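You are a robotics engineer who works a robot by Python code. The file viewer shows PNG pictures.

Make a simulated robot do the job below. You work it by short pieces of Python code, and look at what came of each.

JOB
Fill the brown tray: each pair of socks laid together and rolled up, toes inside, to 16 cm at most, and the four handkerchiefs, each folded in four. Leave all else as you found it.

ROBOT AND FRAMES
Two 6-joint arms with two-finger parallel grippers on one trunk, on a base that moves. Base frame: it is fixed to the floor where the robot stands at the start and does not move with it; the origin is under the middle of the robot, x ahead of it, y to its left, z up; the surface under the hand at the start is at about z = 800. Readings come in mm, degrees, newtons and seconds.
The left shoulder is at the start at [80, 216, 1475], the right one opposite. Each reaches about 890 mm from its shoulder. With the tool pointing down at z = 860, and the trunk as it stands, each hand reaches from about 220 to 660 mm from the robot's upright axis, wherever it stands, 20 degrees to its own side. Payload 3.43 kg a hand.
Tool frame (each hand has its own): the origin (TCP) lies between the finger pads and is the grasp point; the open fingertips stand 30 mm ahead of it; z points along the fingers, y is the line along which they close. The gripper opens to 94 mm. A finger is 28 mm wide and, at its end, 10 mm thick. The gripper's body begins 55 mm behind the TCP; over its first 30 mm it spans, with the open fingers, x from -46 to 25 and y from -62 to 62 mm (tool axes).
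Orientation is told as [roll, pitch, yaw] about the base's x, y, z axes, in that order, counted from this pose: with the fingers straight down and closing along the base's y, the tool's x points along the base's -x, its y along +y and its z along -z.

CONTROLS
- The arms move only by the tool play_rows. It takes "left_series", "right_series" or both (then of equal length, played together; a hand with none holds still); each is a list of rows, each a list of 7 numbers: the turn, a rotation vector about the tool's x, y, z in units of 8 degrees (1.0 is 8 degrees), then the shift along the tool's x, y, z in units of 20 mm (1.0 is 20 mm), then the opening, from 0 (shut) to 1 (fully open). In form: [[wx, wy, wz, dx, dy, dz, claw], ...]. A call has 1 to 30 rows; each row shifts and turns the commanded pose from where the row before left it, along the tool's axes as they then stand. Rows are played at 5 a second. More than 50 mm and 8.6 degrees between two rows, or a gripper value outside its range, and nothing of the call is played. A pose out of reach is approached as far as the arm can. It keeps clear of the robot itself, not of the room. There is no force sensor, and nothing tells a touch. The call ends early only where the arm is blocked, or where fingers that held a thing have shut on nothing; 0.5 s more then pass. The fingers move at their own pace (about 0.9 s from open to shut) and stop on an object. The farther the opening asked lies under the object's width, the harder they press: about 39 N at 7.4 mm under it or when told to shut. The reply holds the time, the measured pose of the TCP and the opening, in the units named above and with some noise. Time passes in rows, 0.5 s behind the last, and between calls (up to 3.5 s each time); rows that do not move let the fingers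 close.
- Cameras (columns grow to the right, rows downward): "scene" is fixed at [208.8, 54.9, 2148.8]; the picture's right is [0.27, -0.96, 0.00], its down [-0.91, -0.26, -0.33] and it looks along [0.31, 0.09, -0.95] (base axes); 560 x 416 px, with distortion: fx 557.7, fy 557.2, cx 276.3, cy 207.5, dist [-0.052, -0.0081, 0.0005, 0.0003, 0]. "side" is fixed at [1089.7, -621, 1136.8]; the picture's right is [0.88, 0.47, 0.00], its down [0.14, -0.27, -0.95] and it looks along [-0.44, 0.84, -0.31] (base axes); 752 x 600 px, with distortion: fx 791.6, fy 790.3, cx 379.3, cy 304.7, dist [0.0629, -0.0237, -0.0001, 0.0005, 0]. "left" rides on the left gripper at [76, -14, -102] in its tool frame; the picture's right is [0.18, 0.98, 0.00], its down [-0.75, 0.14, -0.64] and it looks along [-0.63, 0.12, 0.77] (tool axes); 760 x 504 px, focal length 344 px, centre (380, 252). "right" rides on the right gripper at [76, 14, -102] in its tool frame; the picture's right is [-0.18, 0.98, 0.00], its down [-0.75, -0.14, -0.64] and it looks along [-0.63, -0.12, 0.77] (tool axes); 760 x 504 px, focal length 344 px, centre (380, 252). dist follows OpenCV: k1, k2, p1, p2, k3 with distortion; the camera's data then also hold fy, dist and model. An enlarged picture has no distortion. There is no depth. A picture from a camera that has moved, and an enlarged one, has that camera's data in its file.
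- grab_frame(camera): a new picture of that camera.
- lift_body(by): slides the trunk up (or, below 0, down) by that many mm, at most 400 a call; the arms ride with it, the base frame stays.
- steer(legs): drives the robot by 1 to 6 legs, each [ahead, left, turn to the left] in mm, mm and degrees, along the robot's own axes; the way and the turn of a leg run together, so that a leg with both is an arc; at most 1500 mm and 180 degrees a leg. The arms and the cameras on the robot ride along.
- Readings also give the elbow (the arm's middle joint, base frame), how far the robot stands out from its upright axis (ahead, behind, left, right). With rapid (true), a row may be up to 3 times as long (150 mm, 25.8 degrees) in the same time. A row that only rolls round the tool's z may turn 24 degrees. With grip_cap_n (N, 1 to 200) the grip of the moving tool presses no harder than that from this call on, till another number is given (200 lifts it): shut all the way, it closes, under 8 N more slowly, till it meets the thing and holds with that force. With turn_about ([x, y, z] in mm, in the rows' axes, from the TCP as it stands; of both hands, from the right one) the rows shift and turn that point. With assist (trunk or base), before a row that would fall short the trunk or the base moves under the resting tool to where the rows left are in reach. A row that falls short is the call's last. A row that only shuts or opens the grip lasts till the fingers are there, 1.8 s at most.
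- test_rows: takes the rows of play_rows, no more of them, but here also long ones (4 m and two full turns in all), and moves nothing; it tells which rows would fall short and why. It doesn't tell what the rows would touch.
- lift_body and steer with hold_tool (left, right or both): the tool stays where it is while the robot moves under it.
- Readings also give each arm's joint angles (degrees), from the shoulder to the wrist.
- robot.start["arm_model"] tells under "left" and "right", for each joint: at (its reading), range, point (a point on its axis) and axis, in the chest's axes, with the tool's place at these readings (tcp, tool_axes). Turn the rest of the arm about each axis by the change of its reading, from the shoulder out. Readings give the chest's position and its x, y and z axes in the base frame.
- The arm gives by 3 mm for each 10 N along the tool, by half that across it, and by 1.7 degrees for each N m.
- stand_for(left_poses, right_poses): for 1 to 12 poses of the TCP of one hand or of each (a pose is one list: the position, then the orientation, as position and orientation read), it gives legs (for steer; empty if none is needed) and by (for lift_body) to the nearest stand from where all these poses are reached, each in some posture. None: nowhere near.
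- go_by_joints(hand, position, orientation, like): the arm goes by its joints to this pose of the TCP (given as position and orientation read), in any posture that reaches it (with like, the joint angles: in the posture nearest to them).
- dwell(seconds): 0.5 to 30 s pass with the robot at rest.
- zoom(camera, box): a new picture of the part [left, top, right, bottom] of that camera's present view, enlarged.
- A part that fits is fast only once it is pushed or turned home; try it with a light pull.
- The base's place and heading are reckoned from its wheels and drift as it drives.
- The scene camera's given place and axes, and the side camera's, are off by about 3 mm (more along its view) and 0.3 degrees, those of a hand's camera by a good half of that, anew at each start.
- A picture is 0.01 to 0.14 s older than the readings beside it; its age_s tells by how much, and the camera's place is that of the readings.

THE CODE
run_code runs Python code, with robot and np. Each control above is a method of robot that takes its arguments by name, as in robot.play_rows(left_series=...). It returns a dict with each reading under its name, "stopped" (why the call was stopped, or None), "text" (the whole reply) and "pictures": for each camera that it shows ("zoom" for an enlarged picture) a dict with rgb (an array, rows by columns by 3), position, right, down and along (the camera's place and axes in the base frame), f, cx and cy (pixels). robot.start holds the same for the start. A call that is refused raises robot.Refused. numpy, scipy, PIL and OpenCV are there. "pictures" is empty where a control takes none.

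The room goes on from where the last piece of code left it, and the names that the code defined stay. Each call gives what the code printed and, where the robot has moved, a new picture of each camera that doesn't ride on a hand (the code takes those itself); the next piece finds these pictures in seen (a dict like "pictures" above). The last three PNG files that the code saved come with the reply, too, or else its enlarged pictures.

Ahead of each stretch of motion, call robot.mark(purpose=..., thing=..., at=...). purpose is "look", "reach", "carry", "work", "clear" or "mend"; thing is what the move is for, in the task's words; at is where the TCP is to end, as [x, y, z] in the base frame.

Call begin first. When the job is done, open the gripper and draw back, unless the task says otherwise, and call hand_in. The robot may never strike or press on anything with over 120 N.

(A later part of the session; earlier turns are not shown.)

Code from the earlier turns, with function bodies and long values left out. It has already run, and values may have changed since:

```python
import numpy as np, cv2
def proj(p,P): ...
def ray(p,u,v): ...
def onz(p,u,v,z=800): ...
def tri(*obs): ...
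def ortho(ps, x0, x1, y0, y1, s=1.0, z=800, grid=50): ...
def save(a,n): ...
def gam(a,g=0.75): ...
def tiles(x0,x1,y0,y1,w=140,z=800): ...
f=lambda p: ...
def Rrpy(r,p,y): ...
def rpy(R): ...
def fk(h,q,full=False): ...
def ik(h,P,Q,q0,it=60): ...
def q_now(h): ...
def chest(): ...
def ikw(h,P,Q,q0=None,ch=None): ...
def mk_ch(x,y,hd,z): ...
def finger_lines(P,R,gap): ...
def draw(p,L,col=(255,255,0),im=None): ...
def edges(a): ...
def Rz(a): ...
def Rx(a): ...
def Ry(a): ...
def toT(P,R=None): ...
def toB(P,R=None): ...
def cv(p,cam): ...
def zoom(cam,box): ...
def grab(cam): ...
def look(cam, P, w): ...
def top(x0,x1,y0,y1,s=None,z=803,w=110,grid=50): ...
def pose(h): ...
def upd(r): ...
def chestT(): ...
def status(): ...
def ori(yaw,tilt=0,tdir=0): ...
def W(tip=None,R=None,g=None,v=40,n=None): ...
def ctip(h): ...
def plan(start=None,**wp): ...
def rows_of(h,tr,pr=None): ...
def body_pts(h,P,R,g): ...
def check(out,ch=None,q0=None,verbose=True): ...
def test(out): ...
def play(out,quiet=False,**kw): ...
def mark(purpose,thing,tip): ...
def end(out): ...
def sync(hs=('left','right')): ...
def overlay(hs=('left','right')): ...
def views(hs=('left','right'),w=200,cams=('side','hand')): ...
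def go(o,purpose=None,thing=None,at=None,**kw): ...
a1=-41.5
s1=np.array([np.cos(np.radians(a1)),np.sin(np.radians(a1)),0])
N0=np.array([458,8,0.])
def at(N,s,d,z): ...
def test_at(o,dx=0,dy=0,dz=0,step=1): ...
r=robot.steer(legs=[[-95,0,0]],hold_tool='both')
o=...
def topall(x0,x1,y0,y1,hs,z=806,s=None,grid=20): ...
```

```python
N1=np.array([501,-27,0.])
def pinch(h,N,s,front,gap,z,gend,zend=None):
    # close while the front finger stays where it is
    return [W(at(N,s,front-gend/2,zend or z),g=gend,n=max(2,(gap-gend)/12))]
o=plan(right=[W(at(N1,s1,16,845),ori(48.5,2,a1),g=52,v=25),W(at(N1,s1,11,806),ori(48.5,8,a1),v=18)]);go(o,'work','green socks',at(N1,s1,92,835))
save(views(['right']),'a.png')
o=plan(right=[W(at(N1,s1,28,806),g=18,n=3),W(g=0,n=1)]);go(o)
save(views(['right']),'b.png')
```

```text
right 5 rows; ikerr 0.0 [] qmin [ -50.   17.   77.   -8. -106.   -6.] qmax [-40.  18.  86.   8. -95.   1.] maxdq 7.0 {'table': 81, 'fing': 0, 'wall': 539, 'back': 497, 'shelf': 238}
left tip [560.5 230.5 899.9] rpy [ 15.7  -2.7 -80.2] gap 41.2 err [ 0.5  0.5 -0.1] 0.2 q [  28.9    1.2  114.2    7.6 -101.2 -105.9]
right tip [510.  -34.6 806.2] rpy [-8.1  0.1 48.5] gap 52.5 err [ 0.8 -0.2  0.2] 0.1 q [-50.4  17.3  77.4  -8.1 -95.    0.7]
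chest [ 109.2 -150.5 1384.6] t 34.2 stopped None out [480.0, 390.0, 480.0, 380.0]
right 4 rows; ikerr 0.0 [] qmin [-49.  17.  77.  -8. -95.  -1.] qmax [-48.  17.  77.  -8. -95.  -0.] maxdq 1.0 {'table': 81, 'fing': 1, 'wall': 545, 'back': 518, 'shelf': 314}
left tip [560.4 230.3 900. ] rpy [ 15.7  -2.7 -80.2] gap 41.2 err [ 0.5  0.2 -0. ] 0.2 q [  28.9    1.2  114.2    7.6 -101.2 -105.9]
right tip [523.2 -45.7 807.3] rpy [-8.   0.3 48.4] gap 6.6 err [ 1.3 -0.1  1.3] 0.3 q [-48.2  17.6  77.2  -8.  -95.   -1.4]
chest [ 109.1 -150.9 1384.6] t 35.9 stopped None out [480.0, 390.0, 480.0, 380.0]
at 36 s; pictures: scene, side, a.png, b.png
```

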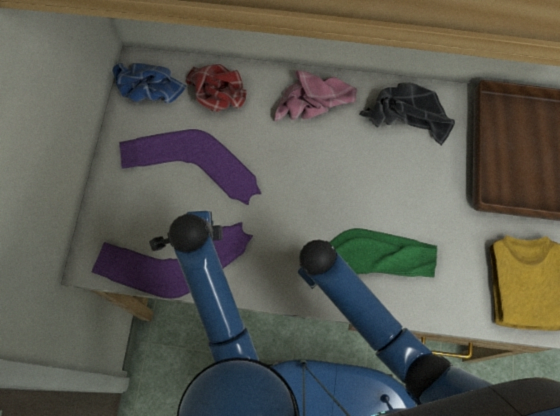

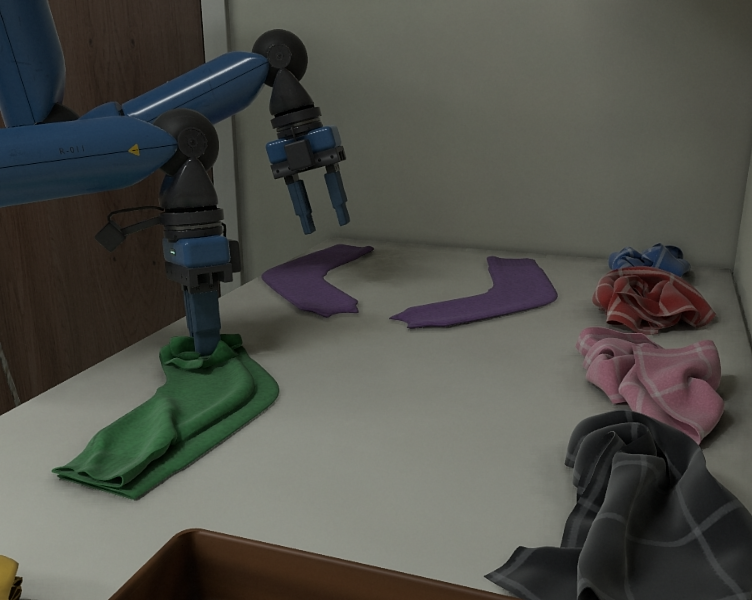

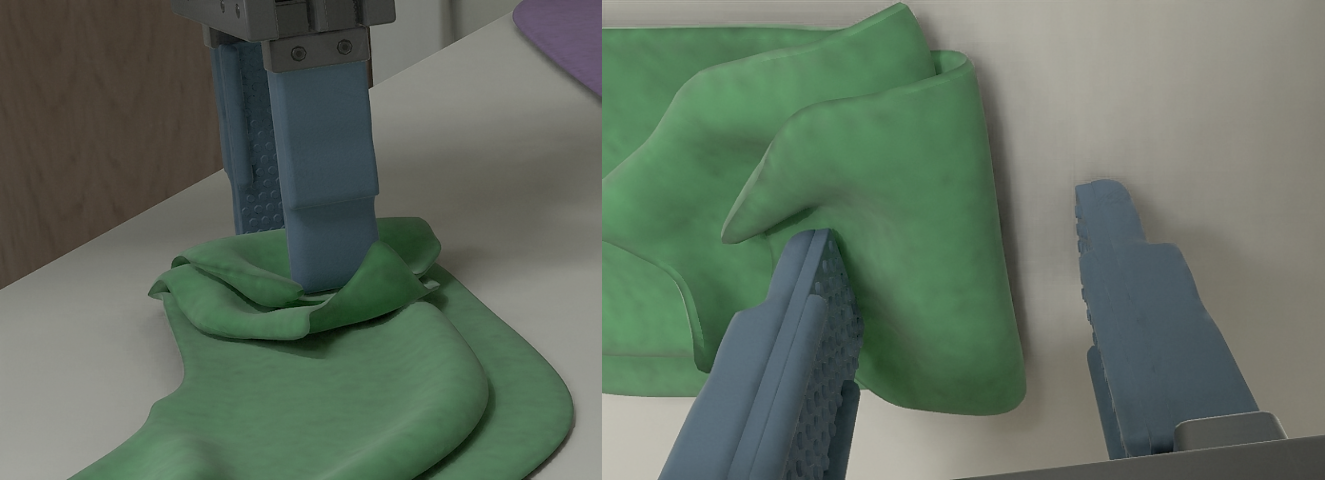

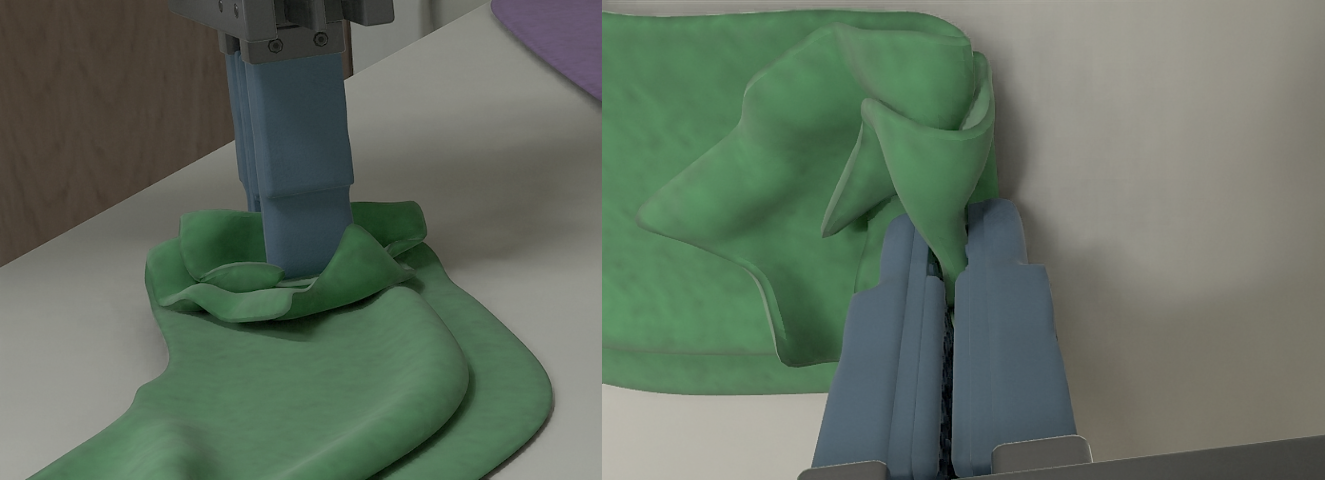

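```python
o=plan(right=[W(at(N1,s1,38,836),ori(48.5,-5,a1),v=18),W(at(N1,s1,68,852),ori(48.5,-25,a1),v=18),W(at(N1,s1,98,832),ori(48.5,-45,a1),v=14)]);go(o)
save(views(['right'],cams=('side','wide')),'a.png')
```

```text
right 7 rows; ikerr 0.0 [] qmin [ -44.   18.   42.   -1. -105.  -32.] qmax [-18.  35.  82.  38. -98.  -5.] maxdq 17.0 {'table': 48, 'fing': 24, 'wall': 563, 'back': 353, 'shelf': 229}
left tip [561.3 230.2 899.5] rpy [ 15.7  -2.7 -80.2] gap 41.2 err [ 1.4  0.2 -0.5] 0.2 q [  28.8    1.2  114.2    7.6 -101.2 -105.9]
right tip [576.2 -91.9 831.3] rpy [45.   0.  48.6] gap 6.3 err [ 1.9  0.1 -0.7] 0.1 q [ -18.3   35.1   41.3   38.2 -100.5  -31.8]
chest [ 110.5 -150.8 1384.6] t 37.8 stopped None out [650.0, 390.0, 480.0, 380.0]
at 38 s; pictures: scene, side, a.png
```

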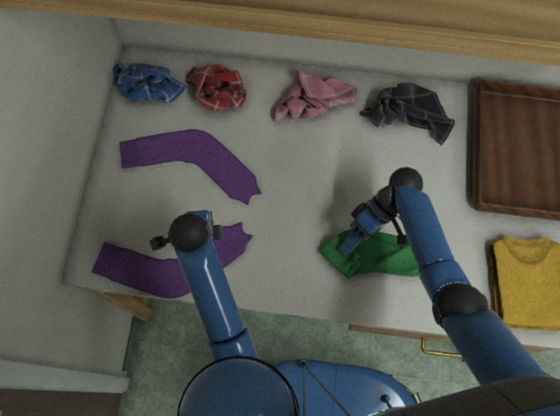

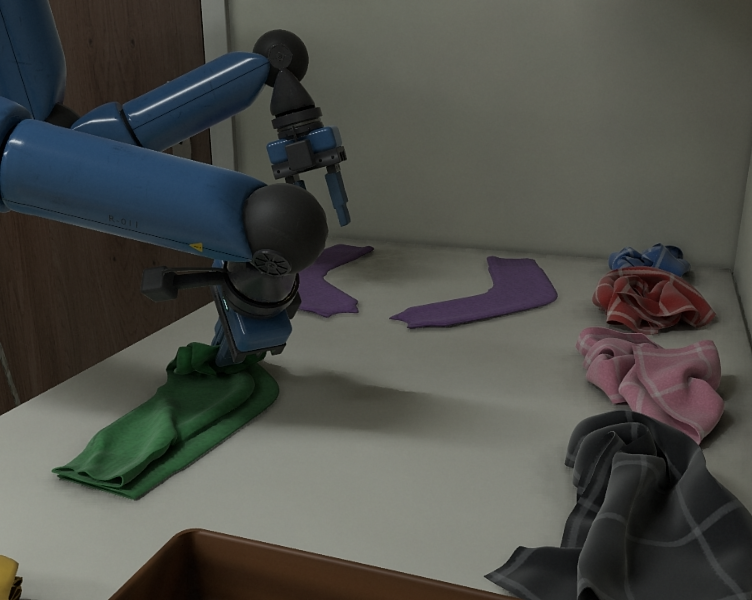

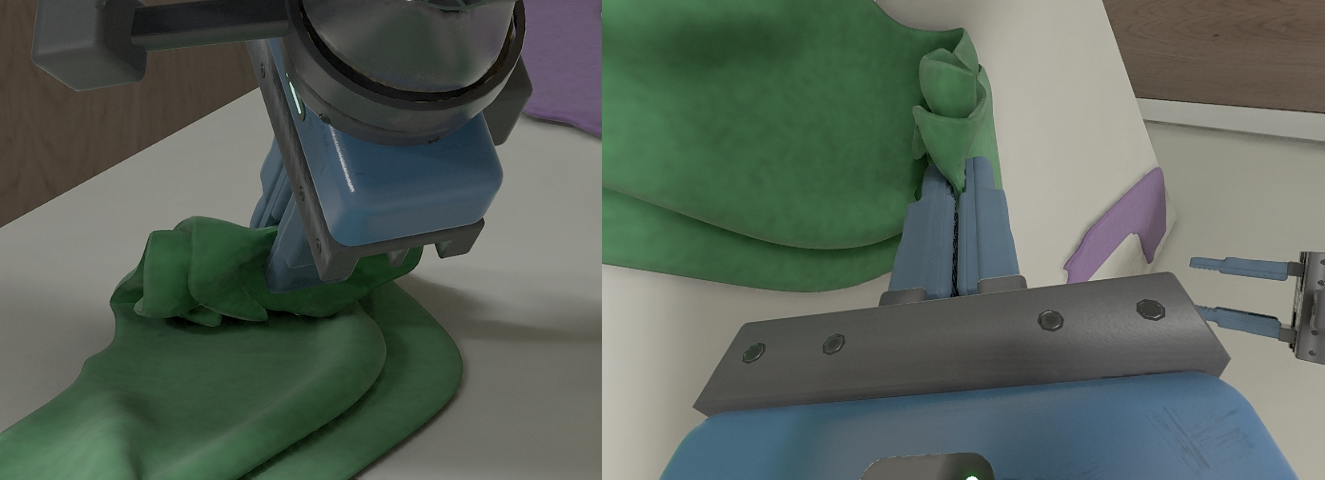

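```python
o=plan(right=[W(at(N1,s1,108,823),ori(44,-45,a1-4),v=12),W(g=22,n=3),W(at(N1,s1,130,858),ori(40,-34,a1-8),g=32,v=22),W(at(N1,s1,100,885),ori(30,-12,a1-15),g=64,v=25)]);go(o)
save(views(['right'],w=300,cams=('side','wide')),'a.png')
save(topall(460,720,-340,0,['right'],z=812),'b.png')
```

```text
right 9 rows; ikerr 0.0 [] qmin [ -30.   20.   41.   13. -107.  -30.] qmax [-17.  34.  87.  39. -98.   3.] maxdq 11.0 {'table': 38, 'fing': 8, 'wall': 624, 'back': 352, 'shelf': 192}
left tip [560.2 230.4 899.9] rpy [ 15.7  -2.7 -80.2] gap 41.2 err [ 0.3  0.3 -0.1] 0.2 q [  28.8    1.2  114.2    7.5 -101.1 -105.8]
right tip [576.4 -93.3 885. ] rpy [11.7  0.7 30.2] gap 64.4 err [0.4 0.1 0.1] 0.3 q [ -29.7   20.6   86.3   12.3 -107.4    2.8]
chest [ 108.7 -150.2 1384.6] t 40.3 stopped None out [550.0, 390.0, 480.0, 380.0]
at 40 s; pictures: scene, side, a.png, b.png
```

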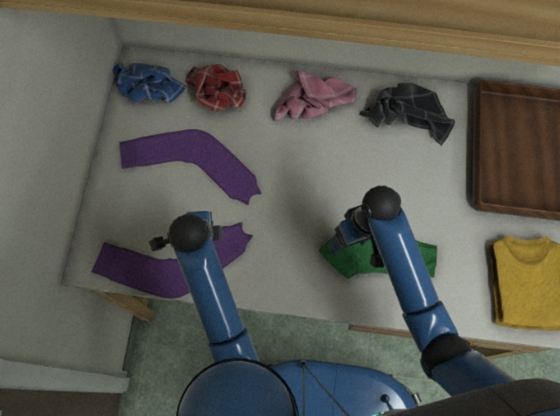

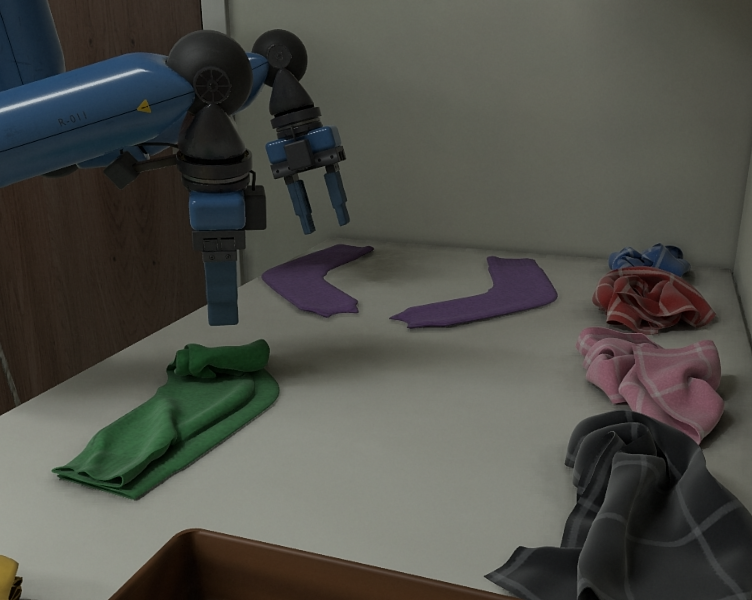

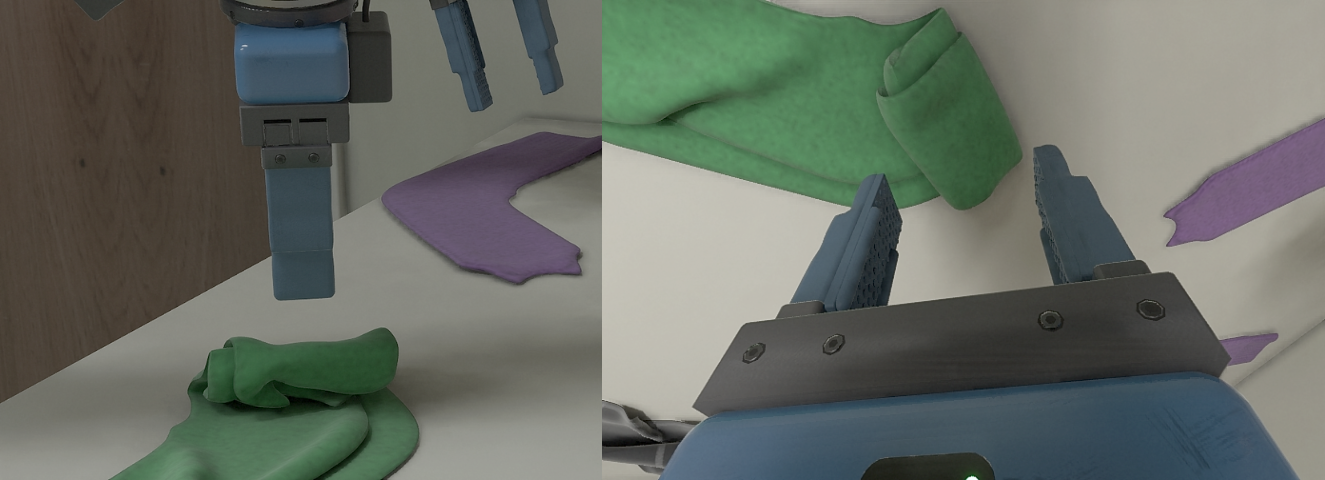

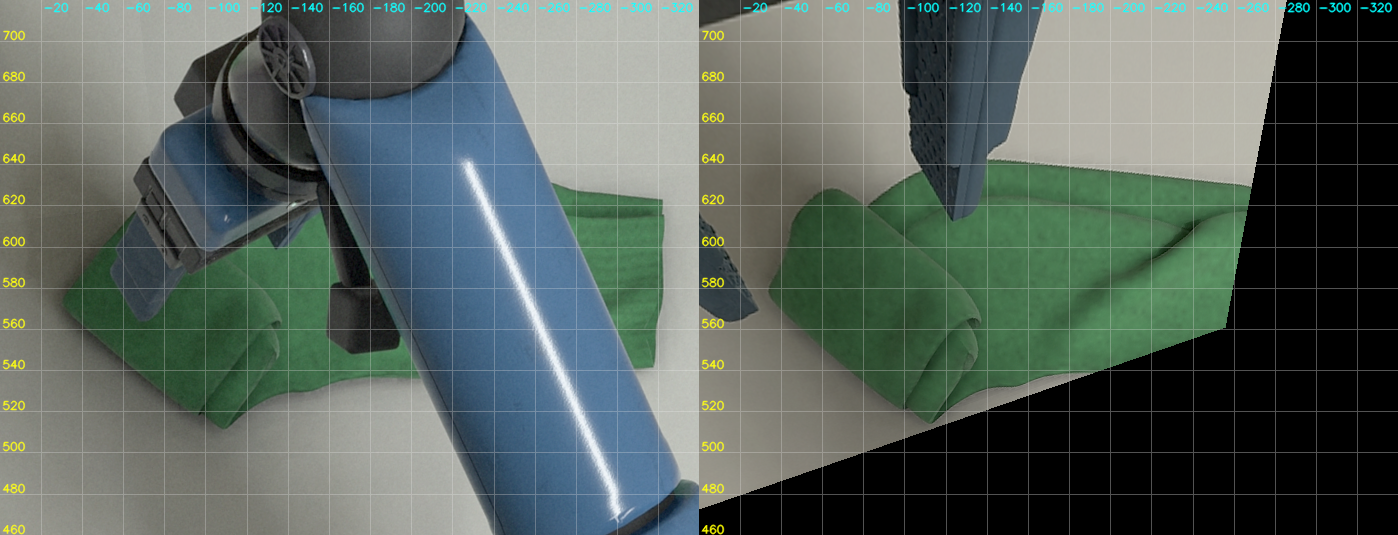

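```python
N2=np.array([545,-70,0.])
o=plan(right=[W(at(N2,s1,12,852),ori(47,4,a1),g=54,v=25),W(at(N2,s1,8,808),ori(48.5,10,a1),v=18),W(at(N2,s1,24,808),g=22,n=3),W(g=0,n=1)]);go(o,'work','green socks',(594,-152,828))
save(views(['right']),'a.png')
o=plan(right=[W((570,-92,842),ori(42,-4,-48),v=18),W((586,-120,862),ori(22,-24,-68),v=18),W((592,-155,832),ori(0,-44,-90),v=14)]);go(o)
save(views(['right'],cams=('side','wide')),'b.png')
```

```text
right 10 rows; ikerr 0.0 [] qmin [ -44.   17.   77.  -10. -106.   -8.] qmax [-33.  20.  87.   7. -94.  -1.] maxdq 5.0 {'table': 80, 'fing': 1, 'wall': 577, 'back': 459, 'shelf': 208}
left tip [560.  229.9 900.1] rpy [ 15.8  -2.7 -80.2] gap 41.2 err [ 0.  -0.1  0.1] 0.2 q [  28.8    1.2  114.2    7.6 -101.1 -105.8]
right tip [563.  -85.6 810.5] rpy [-10.2   0.3  48.7] gap 7.9 err [0.1 0.5 2.5] 0.4 q [-42.3  17.5  77.6 -10.2 -94.1  -7.7]
chest [ 108.2 -150.8 1384.6] t 43.1 stopped None out [500.0, 390.0, 480.0, 380.0]
right 10 rows; ikerr 0.0 [] qmin [ -38.    8.   80.   -4. -102.   -8.] qmax [ -7.  19.  85.  44. -86.   6.] maxdq 6.0 {'table': 50, 'fing': 25, 'wall': 598, 'back': 430, 'shelf': 217}
left tip [560.6 229.9 899.9] rpy [ 15.7  -2.7 -80.2] gap 41.2 err [ 0.6 -0.1 -0.1] 0.2 q [  28.8    1.2  114.2    7.6 -101.1 -105.8]
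right tip [ 592.5 -155.5  831.4] rpy [44.1  0.2 -0.3] gap 7.3 err [ 0.4 -0.6 -0.7] 0.4 q [ -7.2   8.3  82.7  43.8 -86.    6. ]
chest [ 109.3 -151.  1384.6] t 45.6 stopped None out [530.0, 390.0, 480.0, 380.0]
at 46 s; pictures: scene, side, a.png, b.png
```

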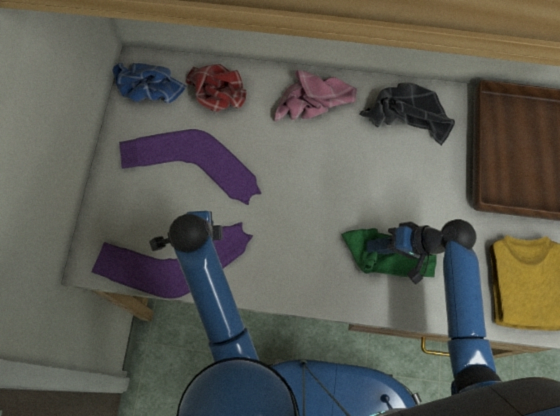

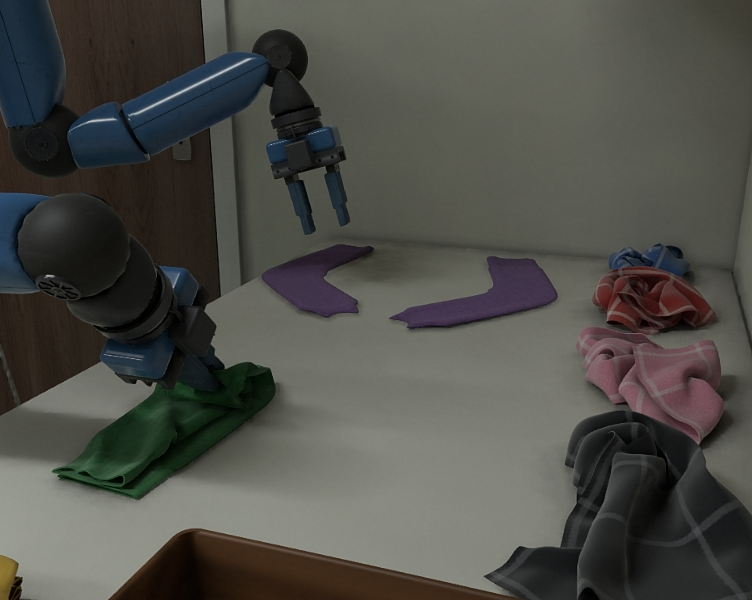

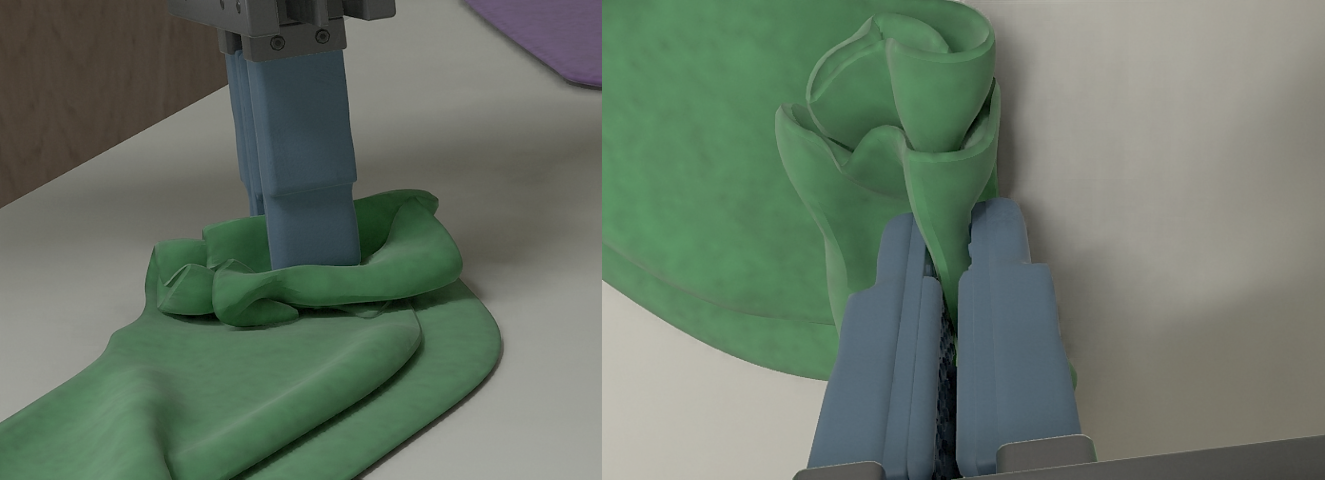

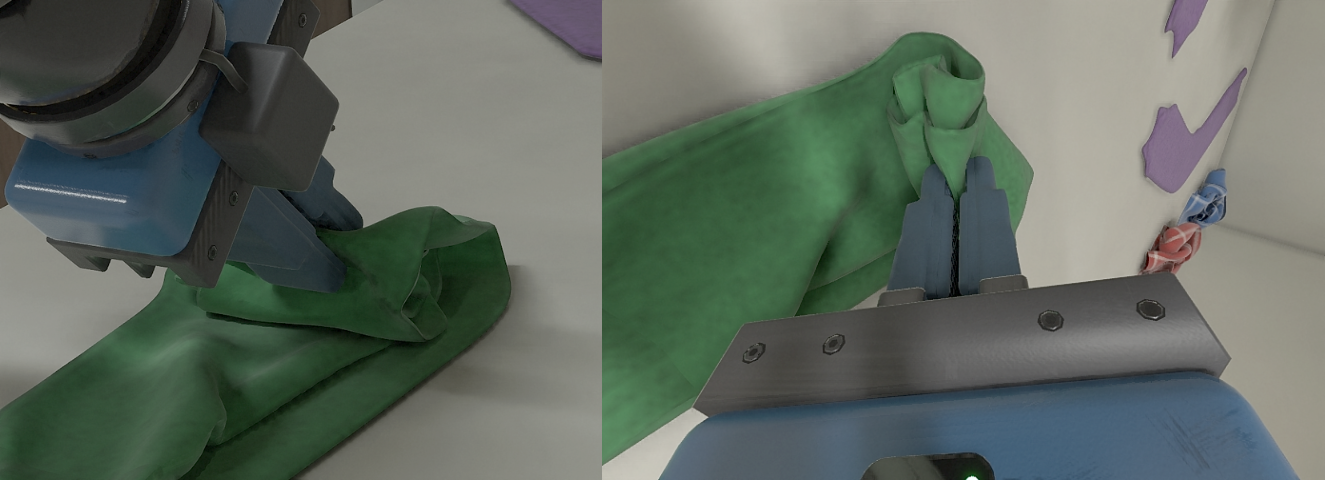

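```python
o=plan(right=[W((590,-168,825),ori(-3,-50,-93),v=12),W(g=22,n=3),W((588,-196,860),ori(-3,-36,-93),g=34,v=22),W((588,-160,890),ori(0,-12,-90),g=66,v=25)]);go(o)
save(views(['right'],w=300,cams=('side','wide')),'a.png')
save(topall(460,720,-360,-40,['right'],z=812),'b.png')
```

```text
right 10 rows; ikerr 0.0 [] qmin [ -22.    6.   81.   12. -106.    2.] qmax [ -3.  14.  99.  50. -84.  25.] maxdq 8.0 {'table': 32, 'fing': 10, 'wall': 709, 'back': 464, 'shelf': 196}
left tip [560.5 229.7 900. ] rpy [ 15.7  -2.7 -80.2] gap 41.2 err [ 0.6 -0.3 -0. ] 0.2 q [  28.8    1.2  114.2    7.6 -101.1 -105.8]
right tip [ 588.2 -159.5  890.1] rpy [11.8 -0.1 -0.1] gap 66.3 err [0.2 0.6 0.2] 0.2 q [ -22.1   13.6   97.4   11.4 -106.2   25.5]
chest [ 109.2 -151.2 1384.6] t 48.7 stopped None out [530.0, 390.0, 480.0, 380.0]
at 49 s; pictures: scene, side, a.png, b.png
```

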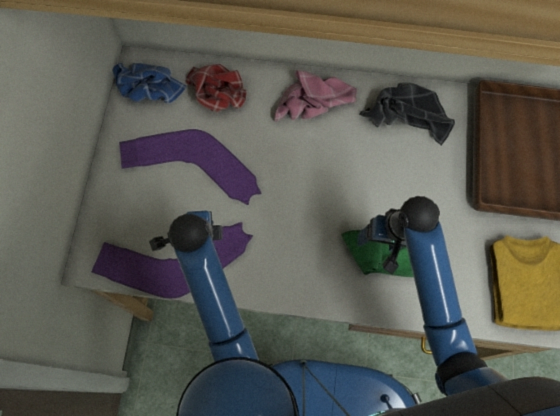

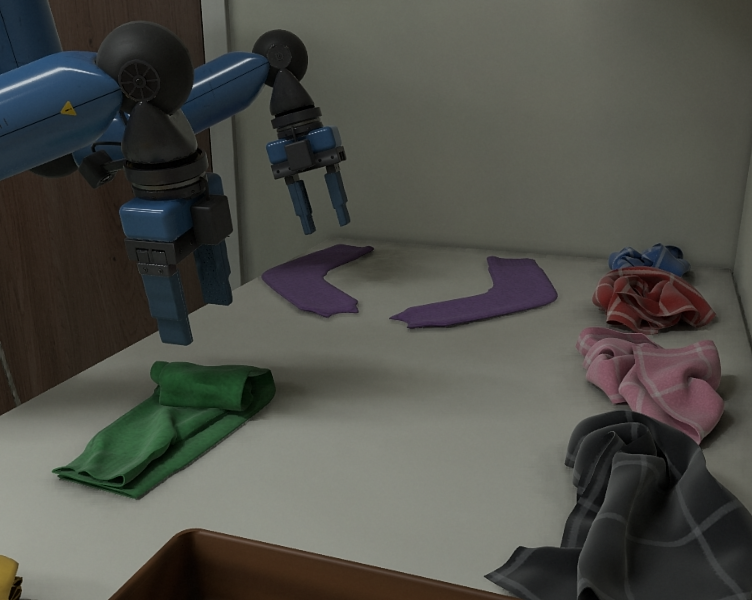

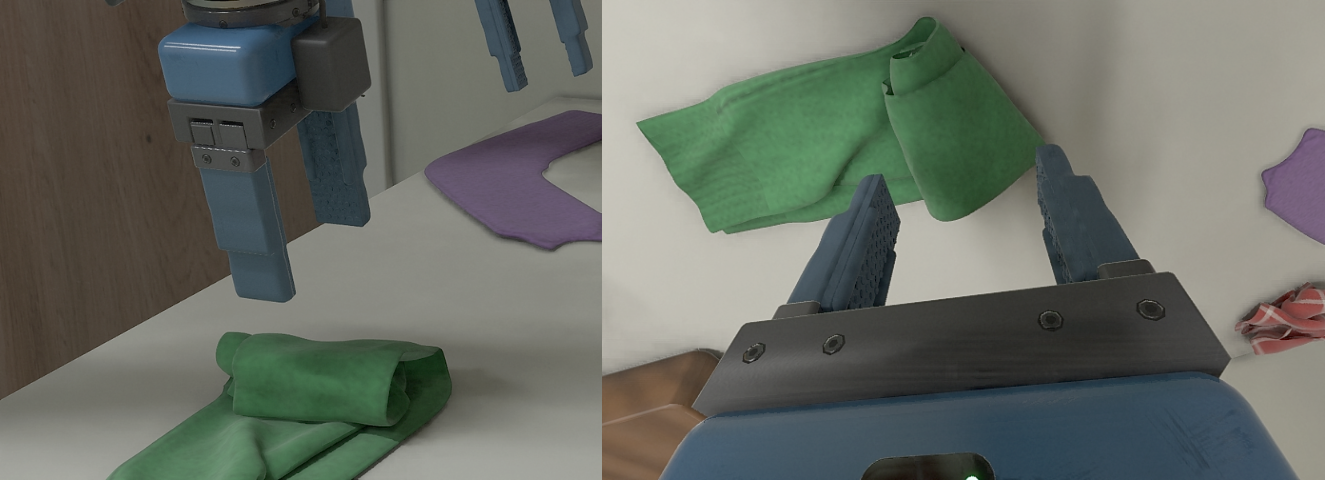

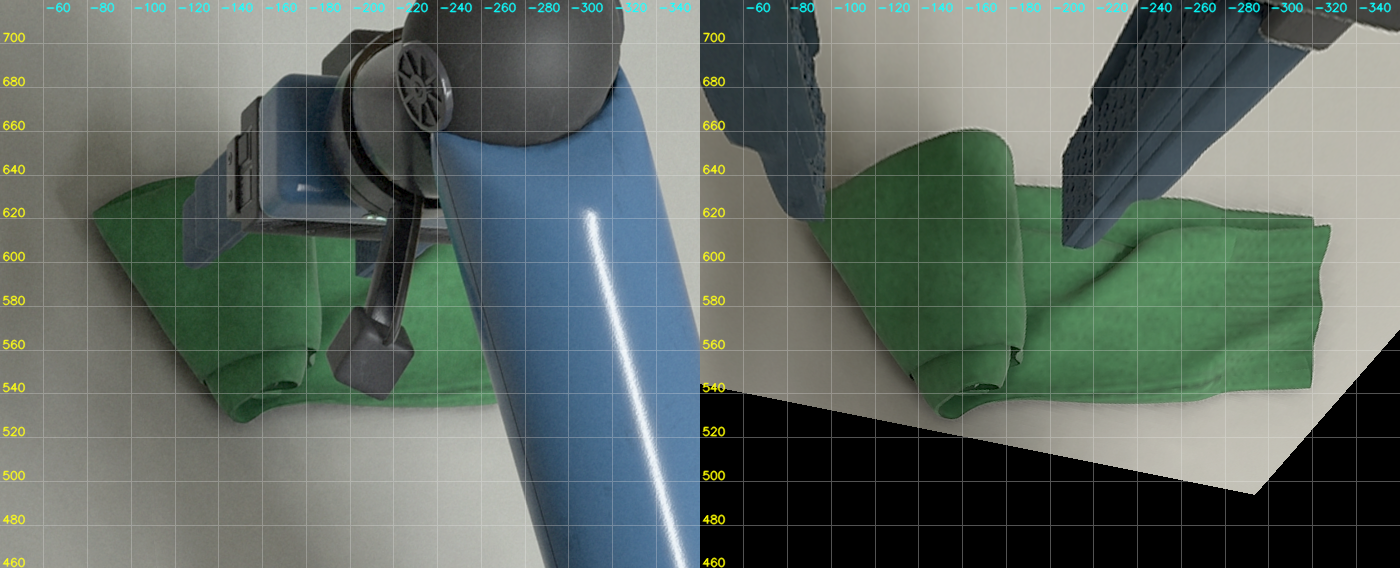

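```python
o=plan(right=[W((586,-126,856),ori(10,4,-80),g=64,v=25),W((585,-120,809),ori(12,10,-78),v=18),W((589,-140,809),g=24,n=3.5),W(g=0,n=1)]);go(o,'work','green socks',(584,-236,828))
save(views(['right']),'a.png')
o=plan(right=[W((588,-152,846),ori(8,-4,-82),v=18),W((587,-192,868),ori(-2,-26,-92),v=18),W((584,-228,842),ori(-10,-45,-100),v=16),W((583,-240,828),ori(-12,-50,-102),v=12)]);go(o)
save(views(['right'],cams=('side','wide')),'b.png')
```

```text
right 10 rows; ikerr 0.0 [] qmin [ -37.   16.   72.   -9. -106.   21.] qmax [-27.  21.  92.   5. -97.  24.] maxdq 6.0 {'table': 81, 'fing': 2, 'wall': 618, 'back': 464, 'shelf': 204}
left tip [560.  230.3 899.9] rpy [ 15.8  -2.7 -80.2] gap 41.2 err [-0.   0.3 -0.1] 0.2 q [  28.8    1.2  114.2    7.6 -101.1 -105.8]
right tip [ 590.9 -137.   813. ] rpy [-10.3   0.1  12.2] gap 7.3 err [1.9 3.2 4. ] 0.4 q [-34.8  20.2  74.1  -9.5 -98.2  21.2]
chest [ 108.4 -150.4 1384.6] t 51.6 stopped None out [530.0, 390.0, 480.0, 380.0]
right 10 rows; ikerr 0.0 [] qmin [ -31.    1.   81.   -4. -101.    2.] qmax [  7.  18.  97.  50. -86.  20.] maxdq 7.0 {'table': 35, 'fing': 20, 'wall': 658, 'back': 461, 'shelf': 223}
left tip [560.5 230.  899.9] rpy [ 15.7  -2.7 -80.2] gap 41.2 err [ 0.5 -0.  -0.1] 0.2 q [  28.8    1.2  114.2    7.6 -101.1 -105.8]
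right tip [ 584.1 -240.1  828.3] rpy [ 50.1   0.1 -12.3] gap 6.6 err [ 1.  -0.1  0.2] 0.3 q [  7.5   1.3  87.5  50.1 -85.8   1.9]
chest [ 109.2 -150.8 1384.6] t 54.0 stopped None out [510.0, 390.0, 480.0, 380.0]
at 54 s; pictures: scene, side, a.png, b.png
```

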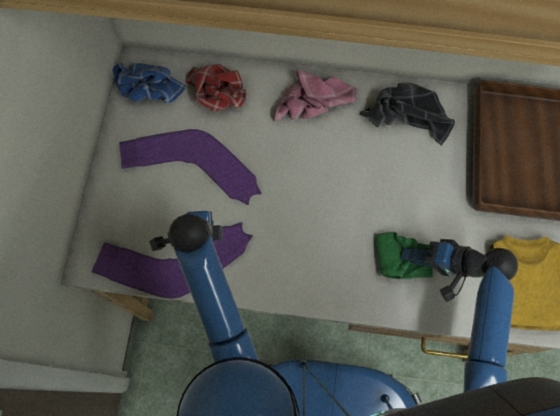

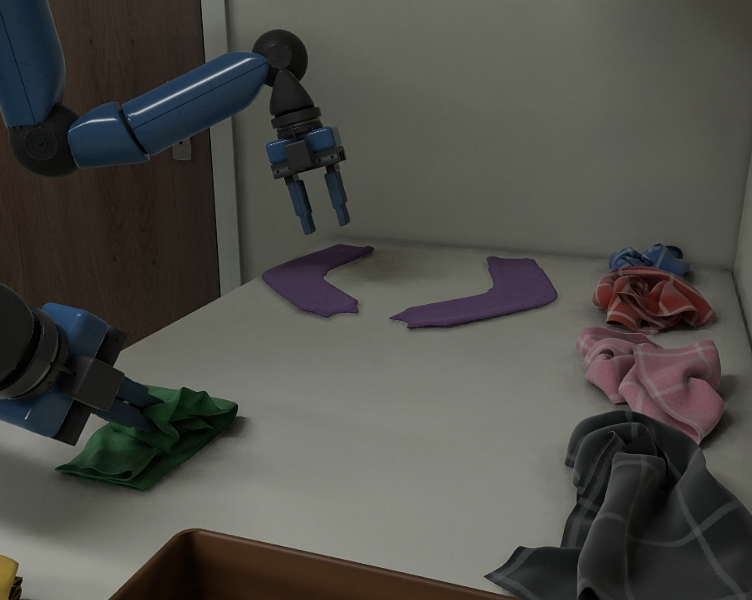

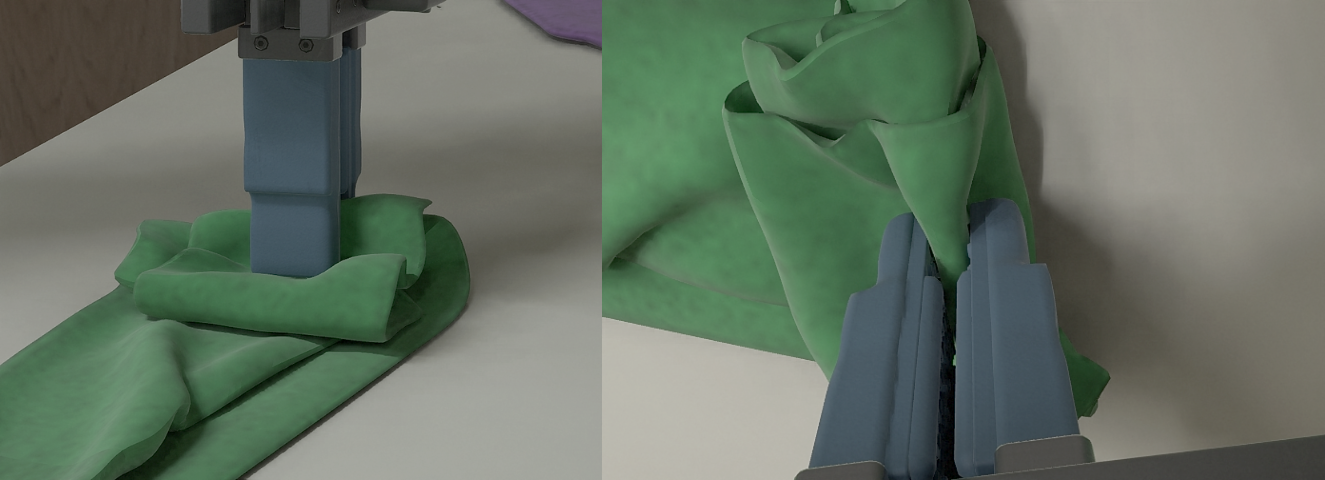

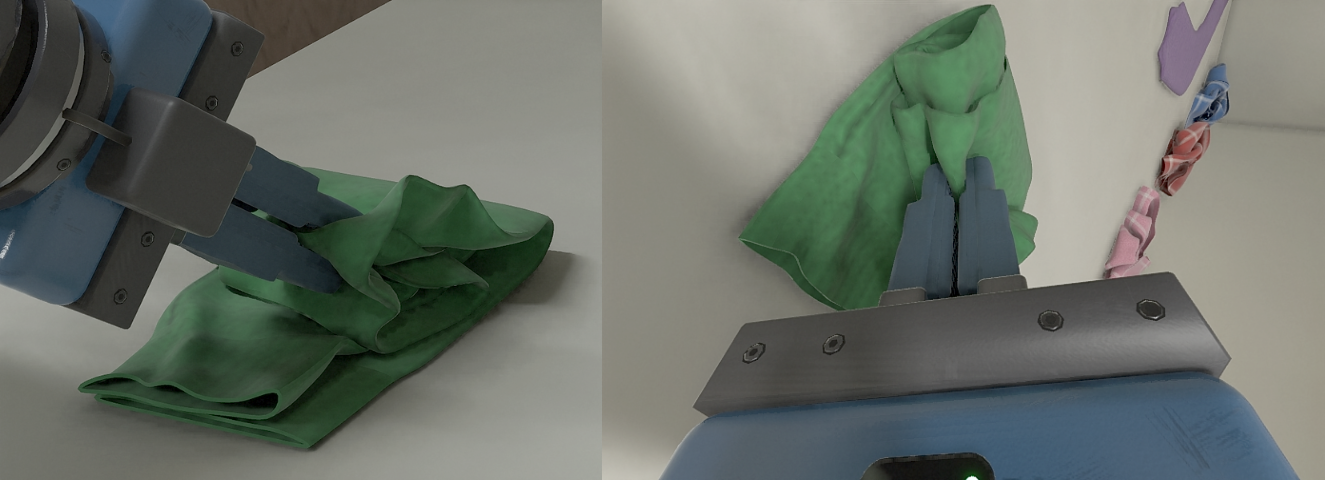

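```python
a=gam(look('side',(600,-215,820),170)['rgb'],.6);b=gam(look('scene',(590,-215,820),230)['rgb'],.6);c=gam(zoom('right',[230,0,530,200])['rgb'],.7)
def hs(*ims,H=560): return np.hstack([cv2.resize(i,(int(i.shape[1]*H/i.shape[0]),H)) for i in ims])
save(hs(a,b),'a.png');save(c,'b.png')
```

```text
at 56 s; pictures: a.png, b.png
```

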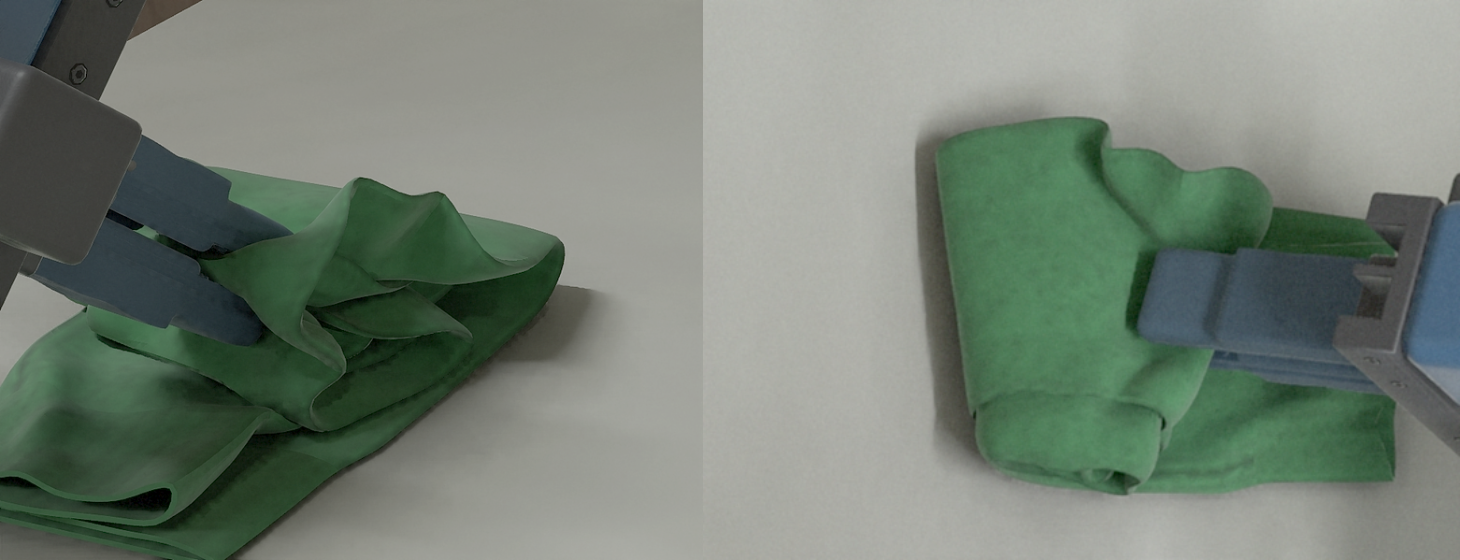

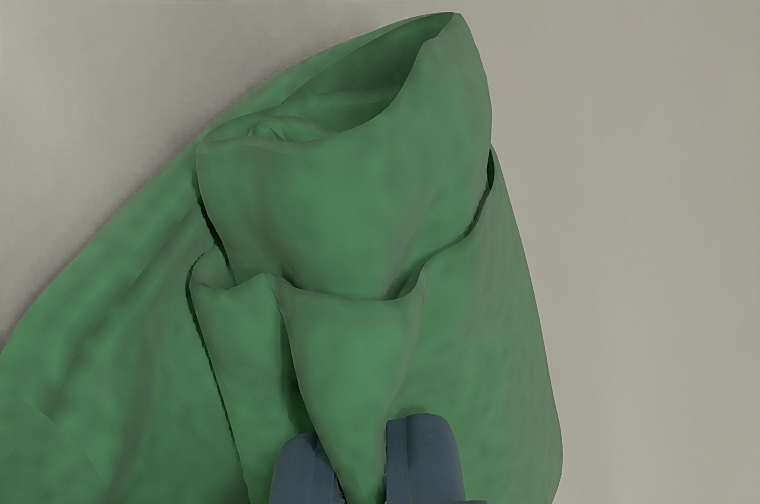

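```python
o=plan(right=[W((583,-246,826),v=10),W(g=22,n=3),W((580,-274,862),ori(-10,-36,-100),g=34,v=22),W((582,-225,895),ori(-3,-12,-93),g=70,v=25)]);go(o)
save(views(['right'],w=250,cams=('side','wide')),'a.png')
save(topall(480,700,-360,-100,['right'],z=815),'b.png')
```

```text
right 9 rows; ikerr 0.0 [] qmin [ -14.    1.   87.   12. -109.    1.] qmax [  8.  10. 105.  50. -86.  21.] maxdq 8.0 {'table': 33, 'fing': 10, 'wall': 772, 'back': 472, 'shelf': 196}
left tip [560.6 229.8 899.9] rpy [ 15.7  -2.6 -80.2] gap 41.2 err [ 0.7 -0.3 -0. ] 0.2 q [  28.8    1.2  114.2    7.6 -101.1 -105.8]
right tip [ 583.  -224.9  894.9] rpy [11.9  0.  -3.1] gap 69.6 err [ 1.   0.2 -0. ] 0.1 q [ -13.9    9.7  103.6   12.  -109.4   21. ]
chest [ 109.3 -151.2 1384.6] t 58.0 stopped None out [520.0, 390.0, 480.0, 380.0]
at 58 s; pictures: scene, side, a.png, b.png
```

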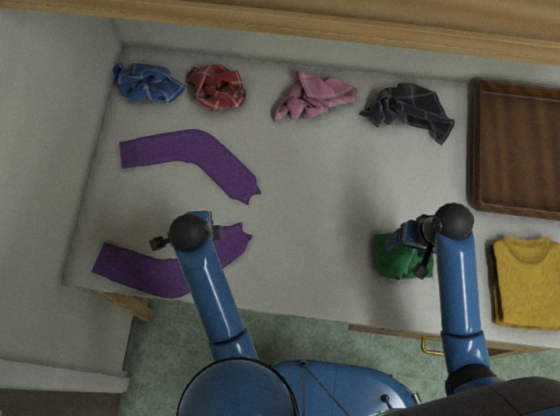

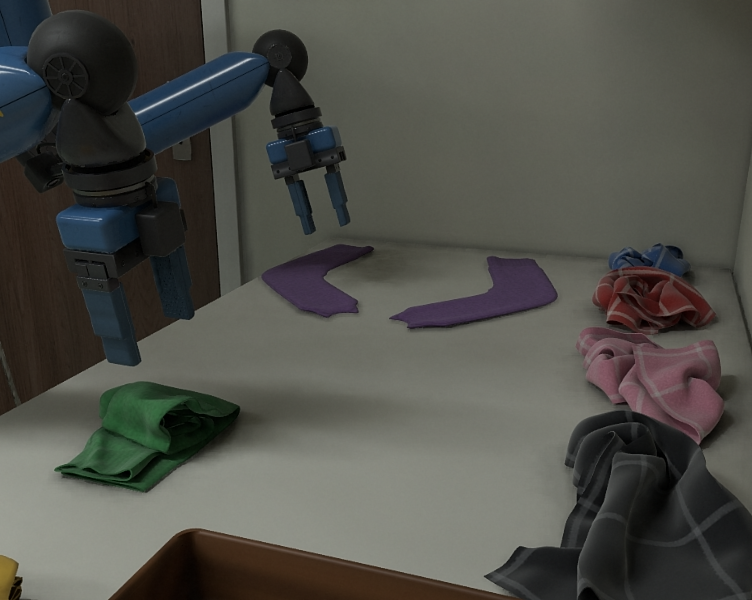

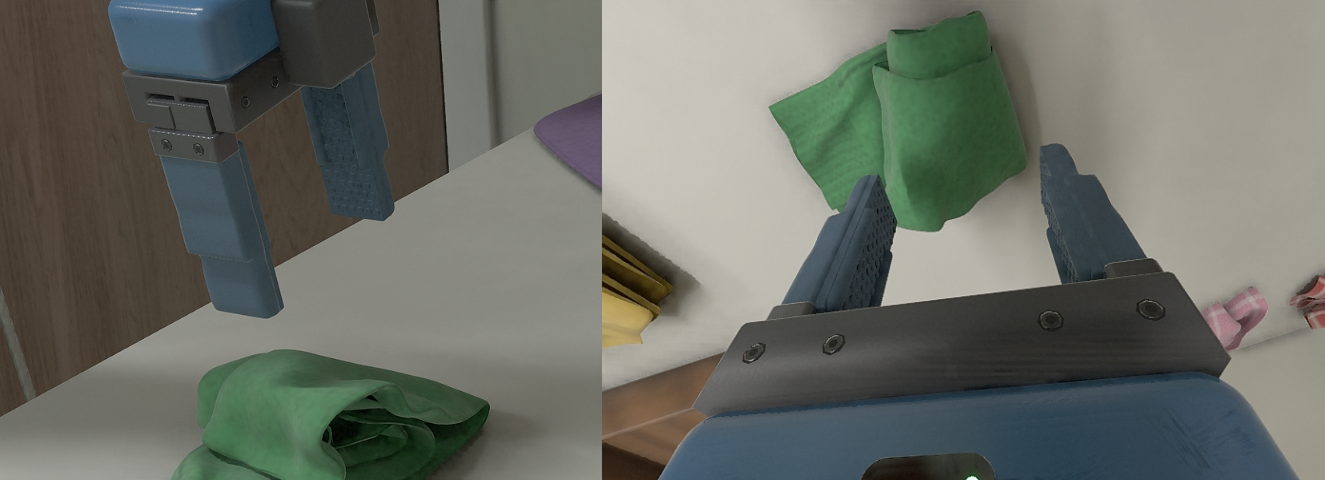

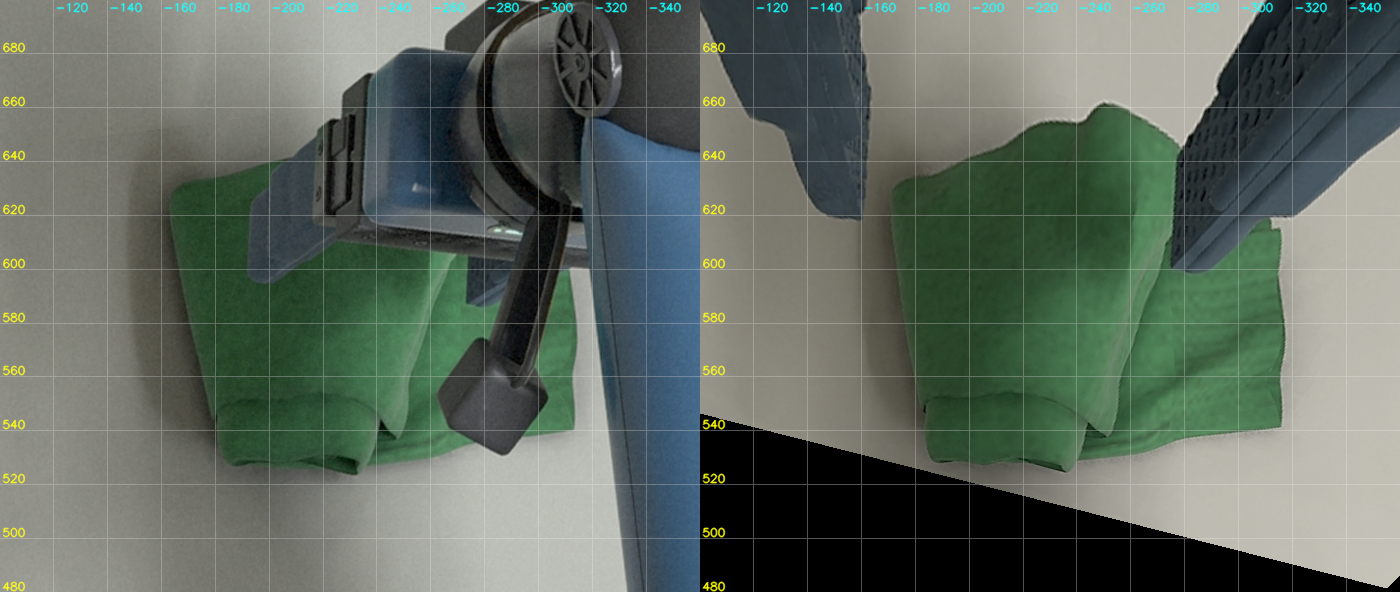

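```python
o=plan(right=[W((584,-180,866),ori(3,10,-87),g=60,v=25),W((583,-182,814),ori(4,19,-86),v=18),W((584,-199,817),g=24,n=3.5),W(g=0,n=1)]);go(o,'work','green socks',(578,-305,832))
save(views(['right']),'a.png')
o=plan(right=[W((584,-214,852),ori(2,2,-88),v=18),W((582,-256,874),ori(-4,-22,-94),v=18),W((579,-292,850),ori(-8,-40,-98),v=16),W((578,-305,834),ori(-9,-45,-99),v=12)]);go(o)
a=gam(look('side',(590,-290,820),220)['rgb'],.6);b=gam(look('scene',(590,-290,820),230)['rgb'],.6);c=gam(zoom('right',[200,0,560,240])['rgb'],.7)
save(hs(a,b,c,H=440),'b.png')
```

```text
right 11 rows; ikerr 0.0 [] qmin [ -34.   12.   75.  -17. -110.   23.] qmax [ -21.   18.  100.    5. -103.   27.] maxdq 7.0 {'table': 74, 'fing': 1, 'wall': 643, 'back': 469, 'shelf': 198}
left tip [560.5 230.1 899.8] rpy [ 15.7  -2.7 -80.2] gap 41.2 err [ 0.5  0.1 -0.2] 0.2 q [  28.8    1.2  114.2    7.6 -101.1 -105.8]
right tip [ 584.7 -198.   817.1] rpy [-19.1   0.2   4.3] gap 6.9 err [0.8 1.1 0. ] 0.4 q [ -32.4   17.3   77.5  -17.2 -103.5   24.9]
chest [ 109.1 -150.6 1384.6] t 65.5 stopped None out [520.0, 390.0, 480.0, 380.0]
right 10 rows; ikerr 0.0 [] qmin [ -28.    3.   86.  -11. -106.   -3.] qmax [ 15.  15. 102.  45. -96.  22.] maxdq 8.0 {'table': 50, 'fing': 26, 'wall': 694, 'back': 468, 'shelf': 218}
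left tip [560.7 229.8 899.9] rpy [ 15.7  -2.7 -80.2] gap 41.2 err [ 0.7 -0.2 -0.1] 0.2 q [  28.8    1.2  114.2    7.6 -101.1 -105.8]
right tip [ 578.4 -305.2  834. ] rpy [44.8  0.  -8.9] gap 6.6 err [ 0.4 -0.1  0.1] 0.2 q [ 15.2   3.6  88.6  44.8 -96.3  -3.2]
chest [ 109.4 -151.  1384.6] t 67.9 stopped None out [510.0, 390.0, 480.0, 380.0]
at 68 s; pictures: scene, side, a.png, b.png
```

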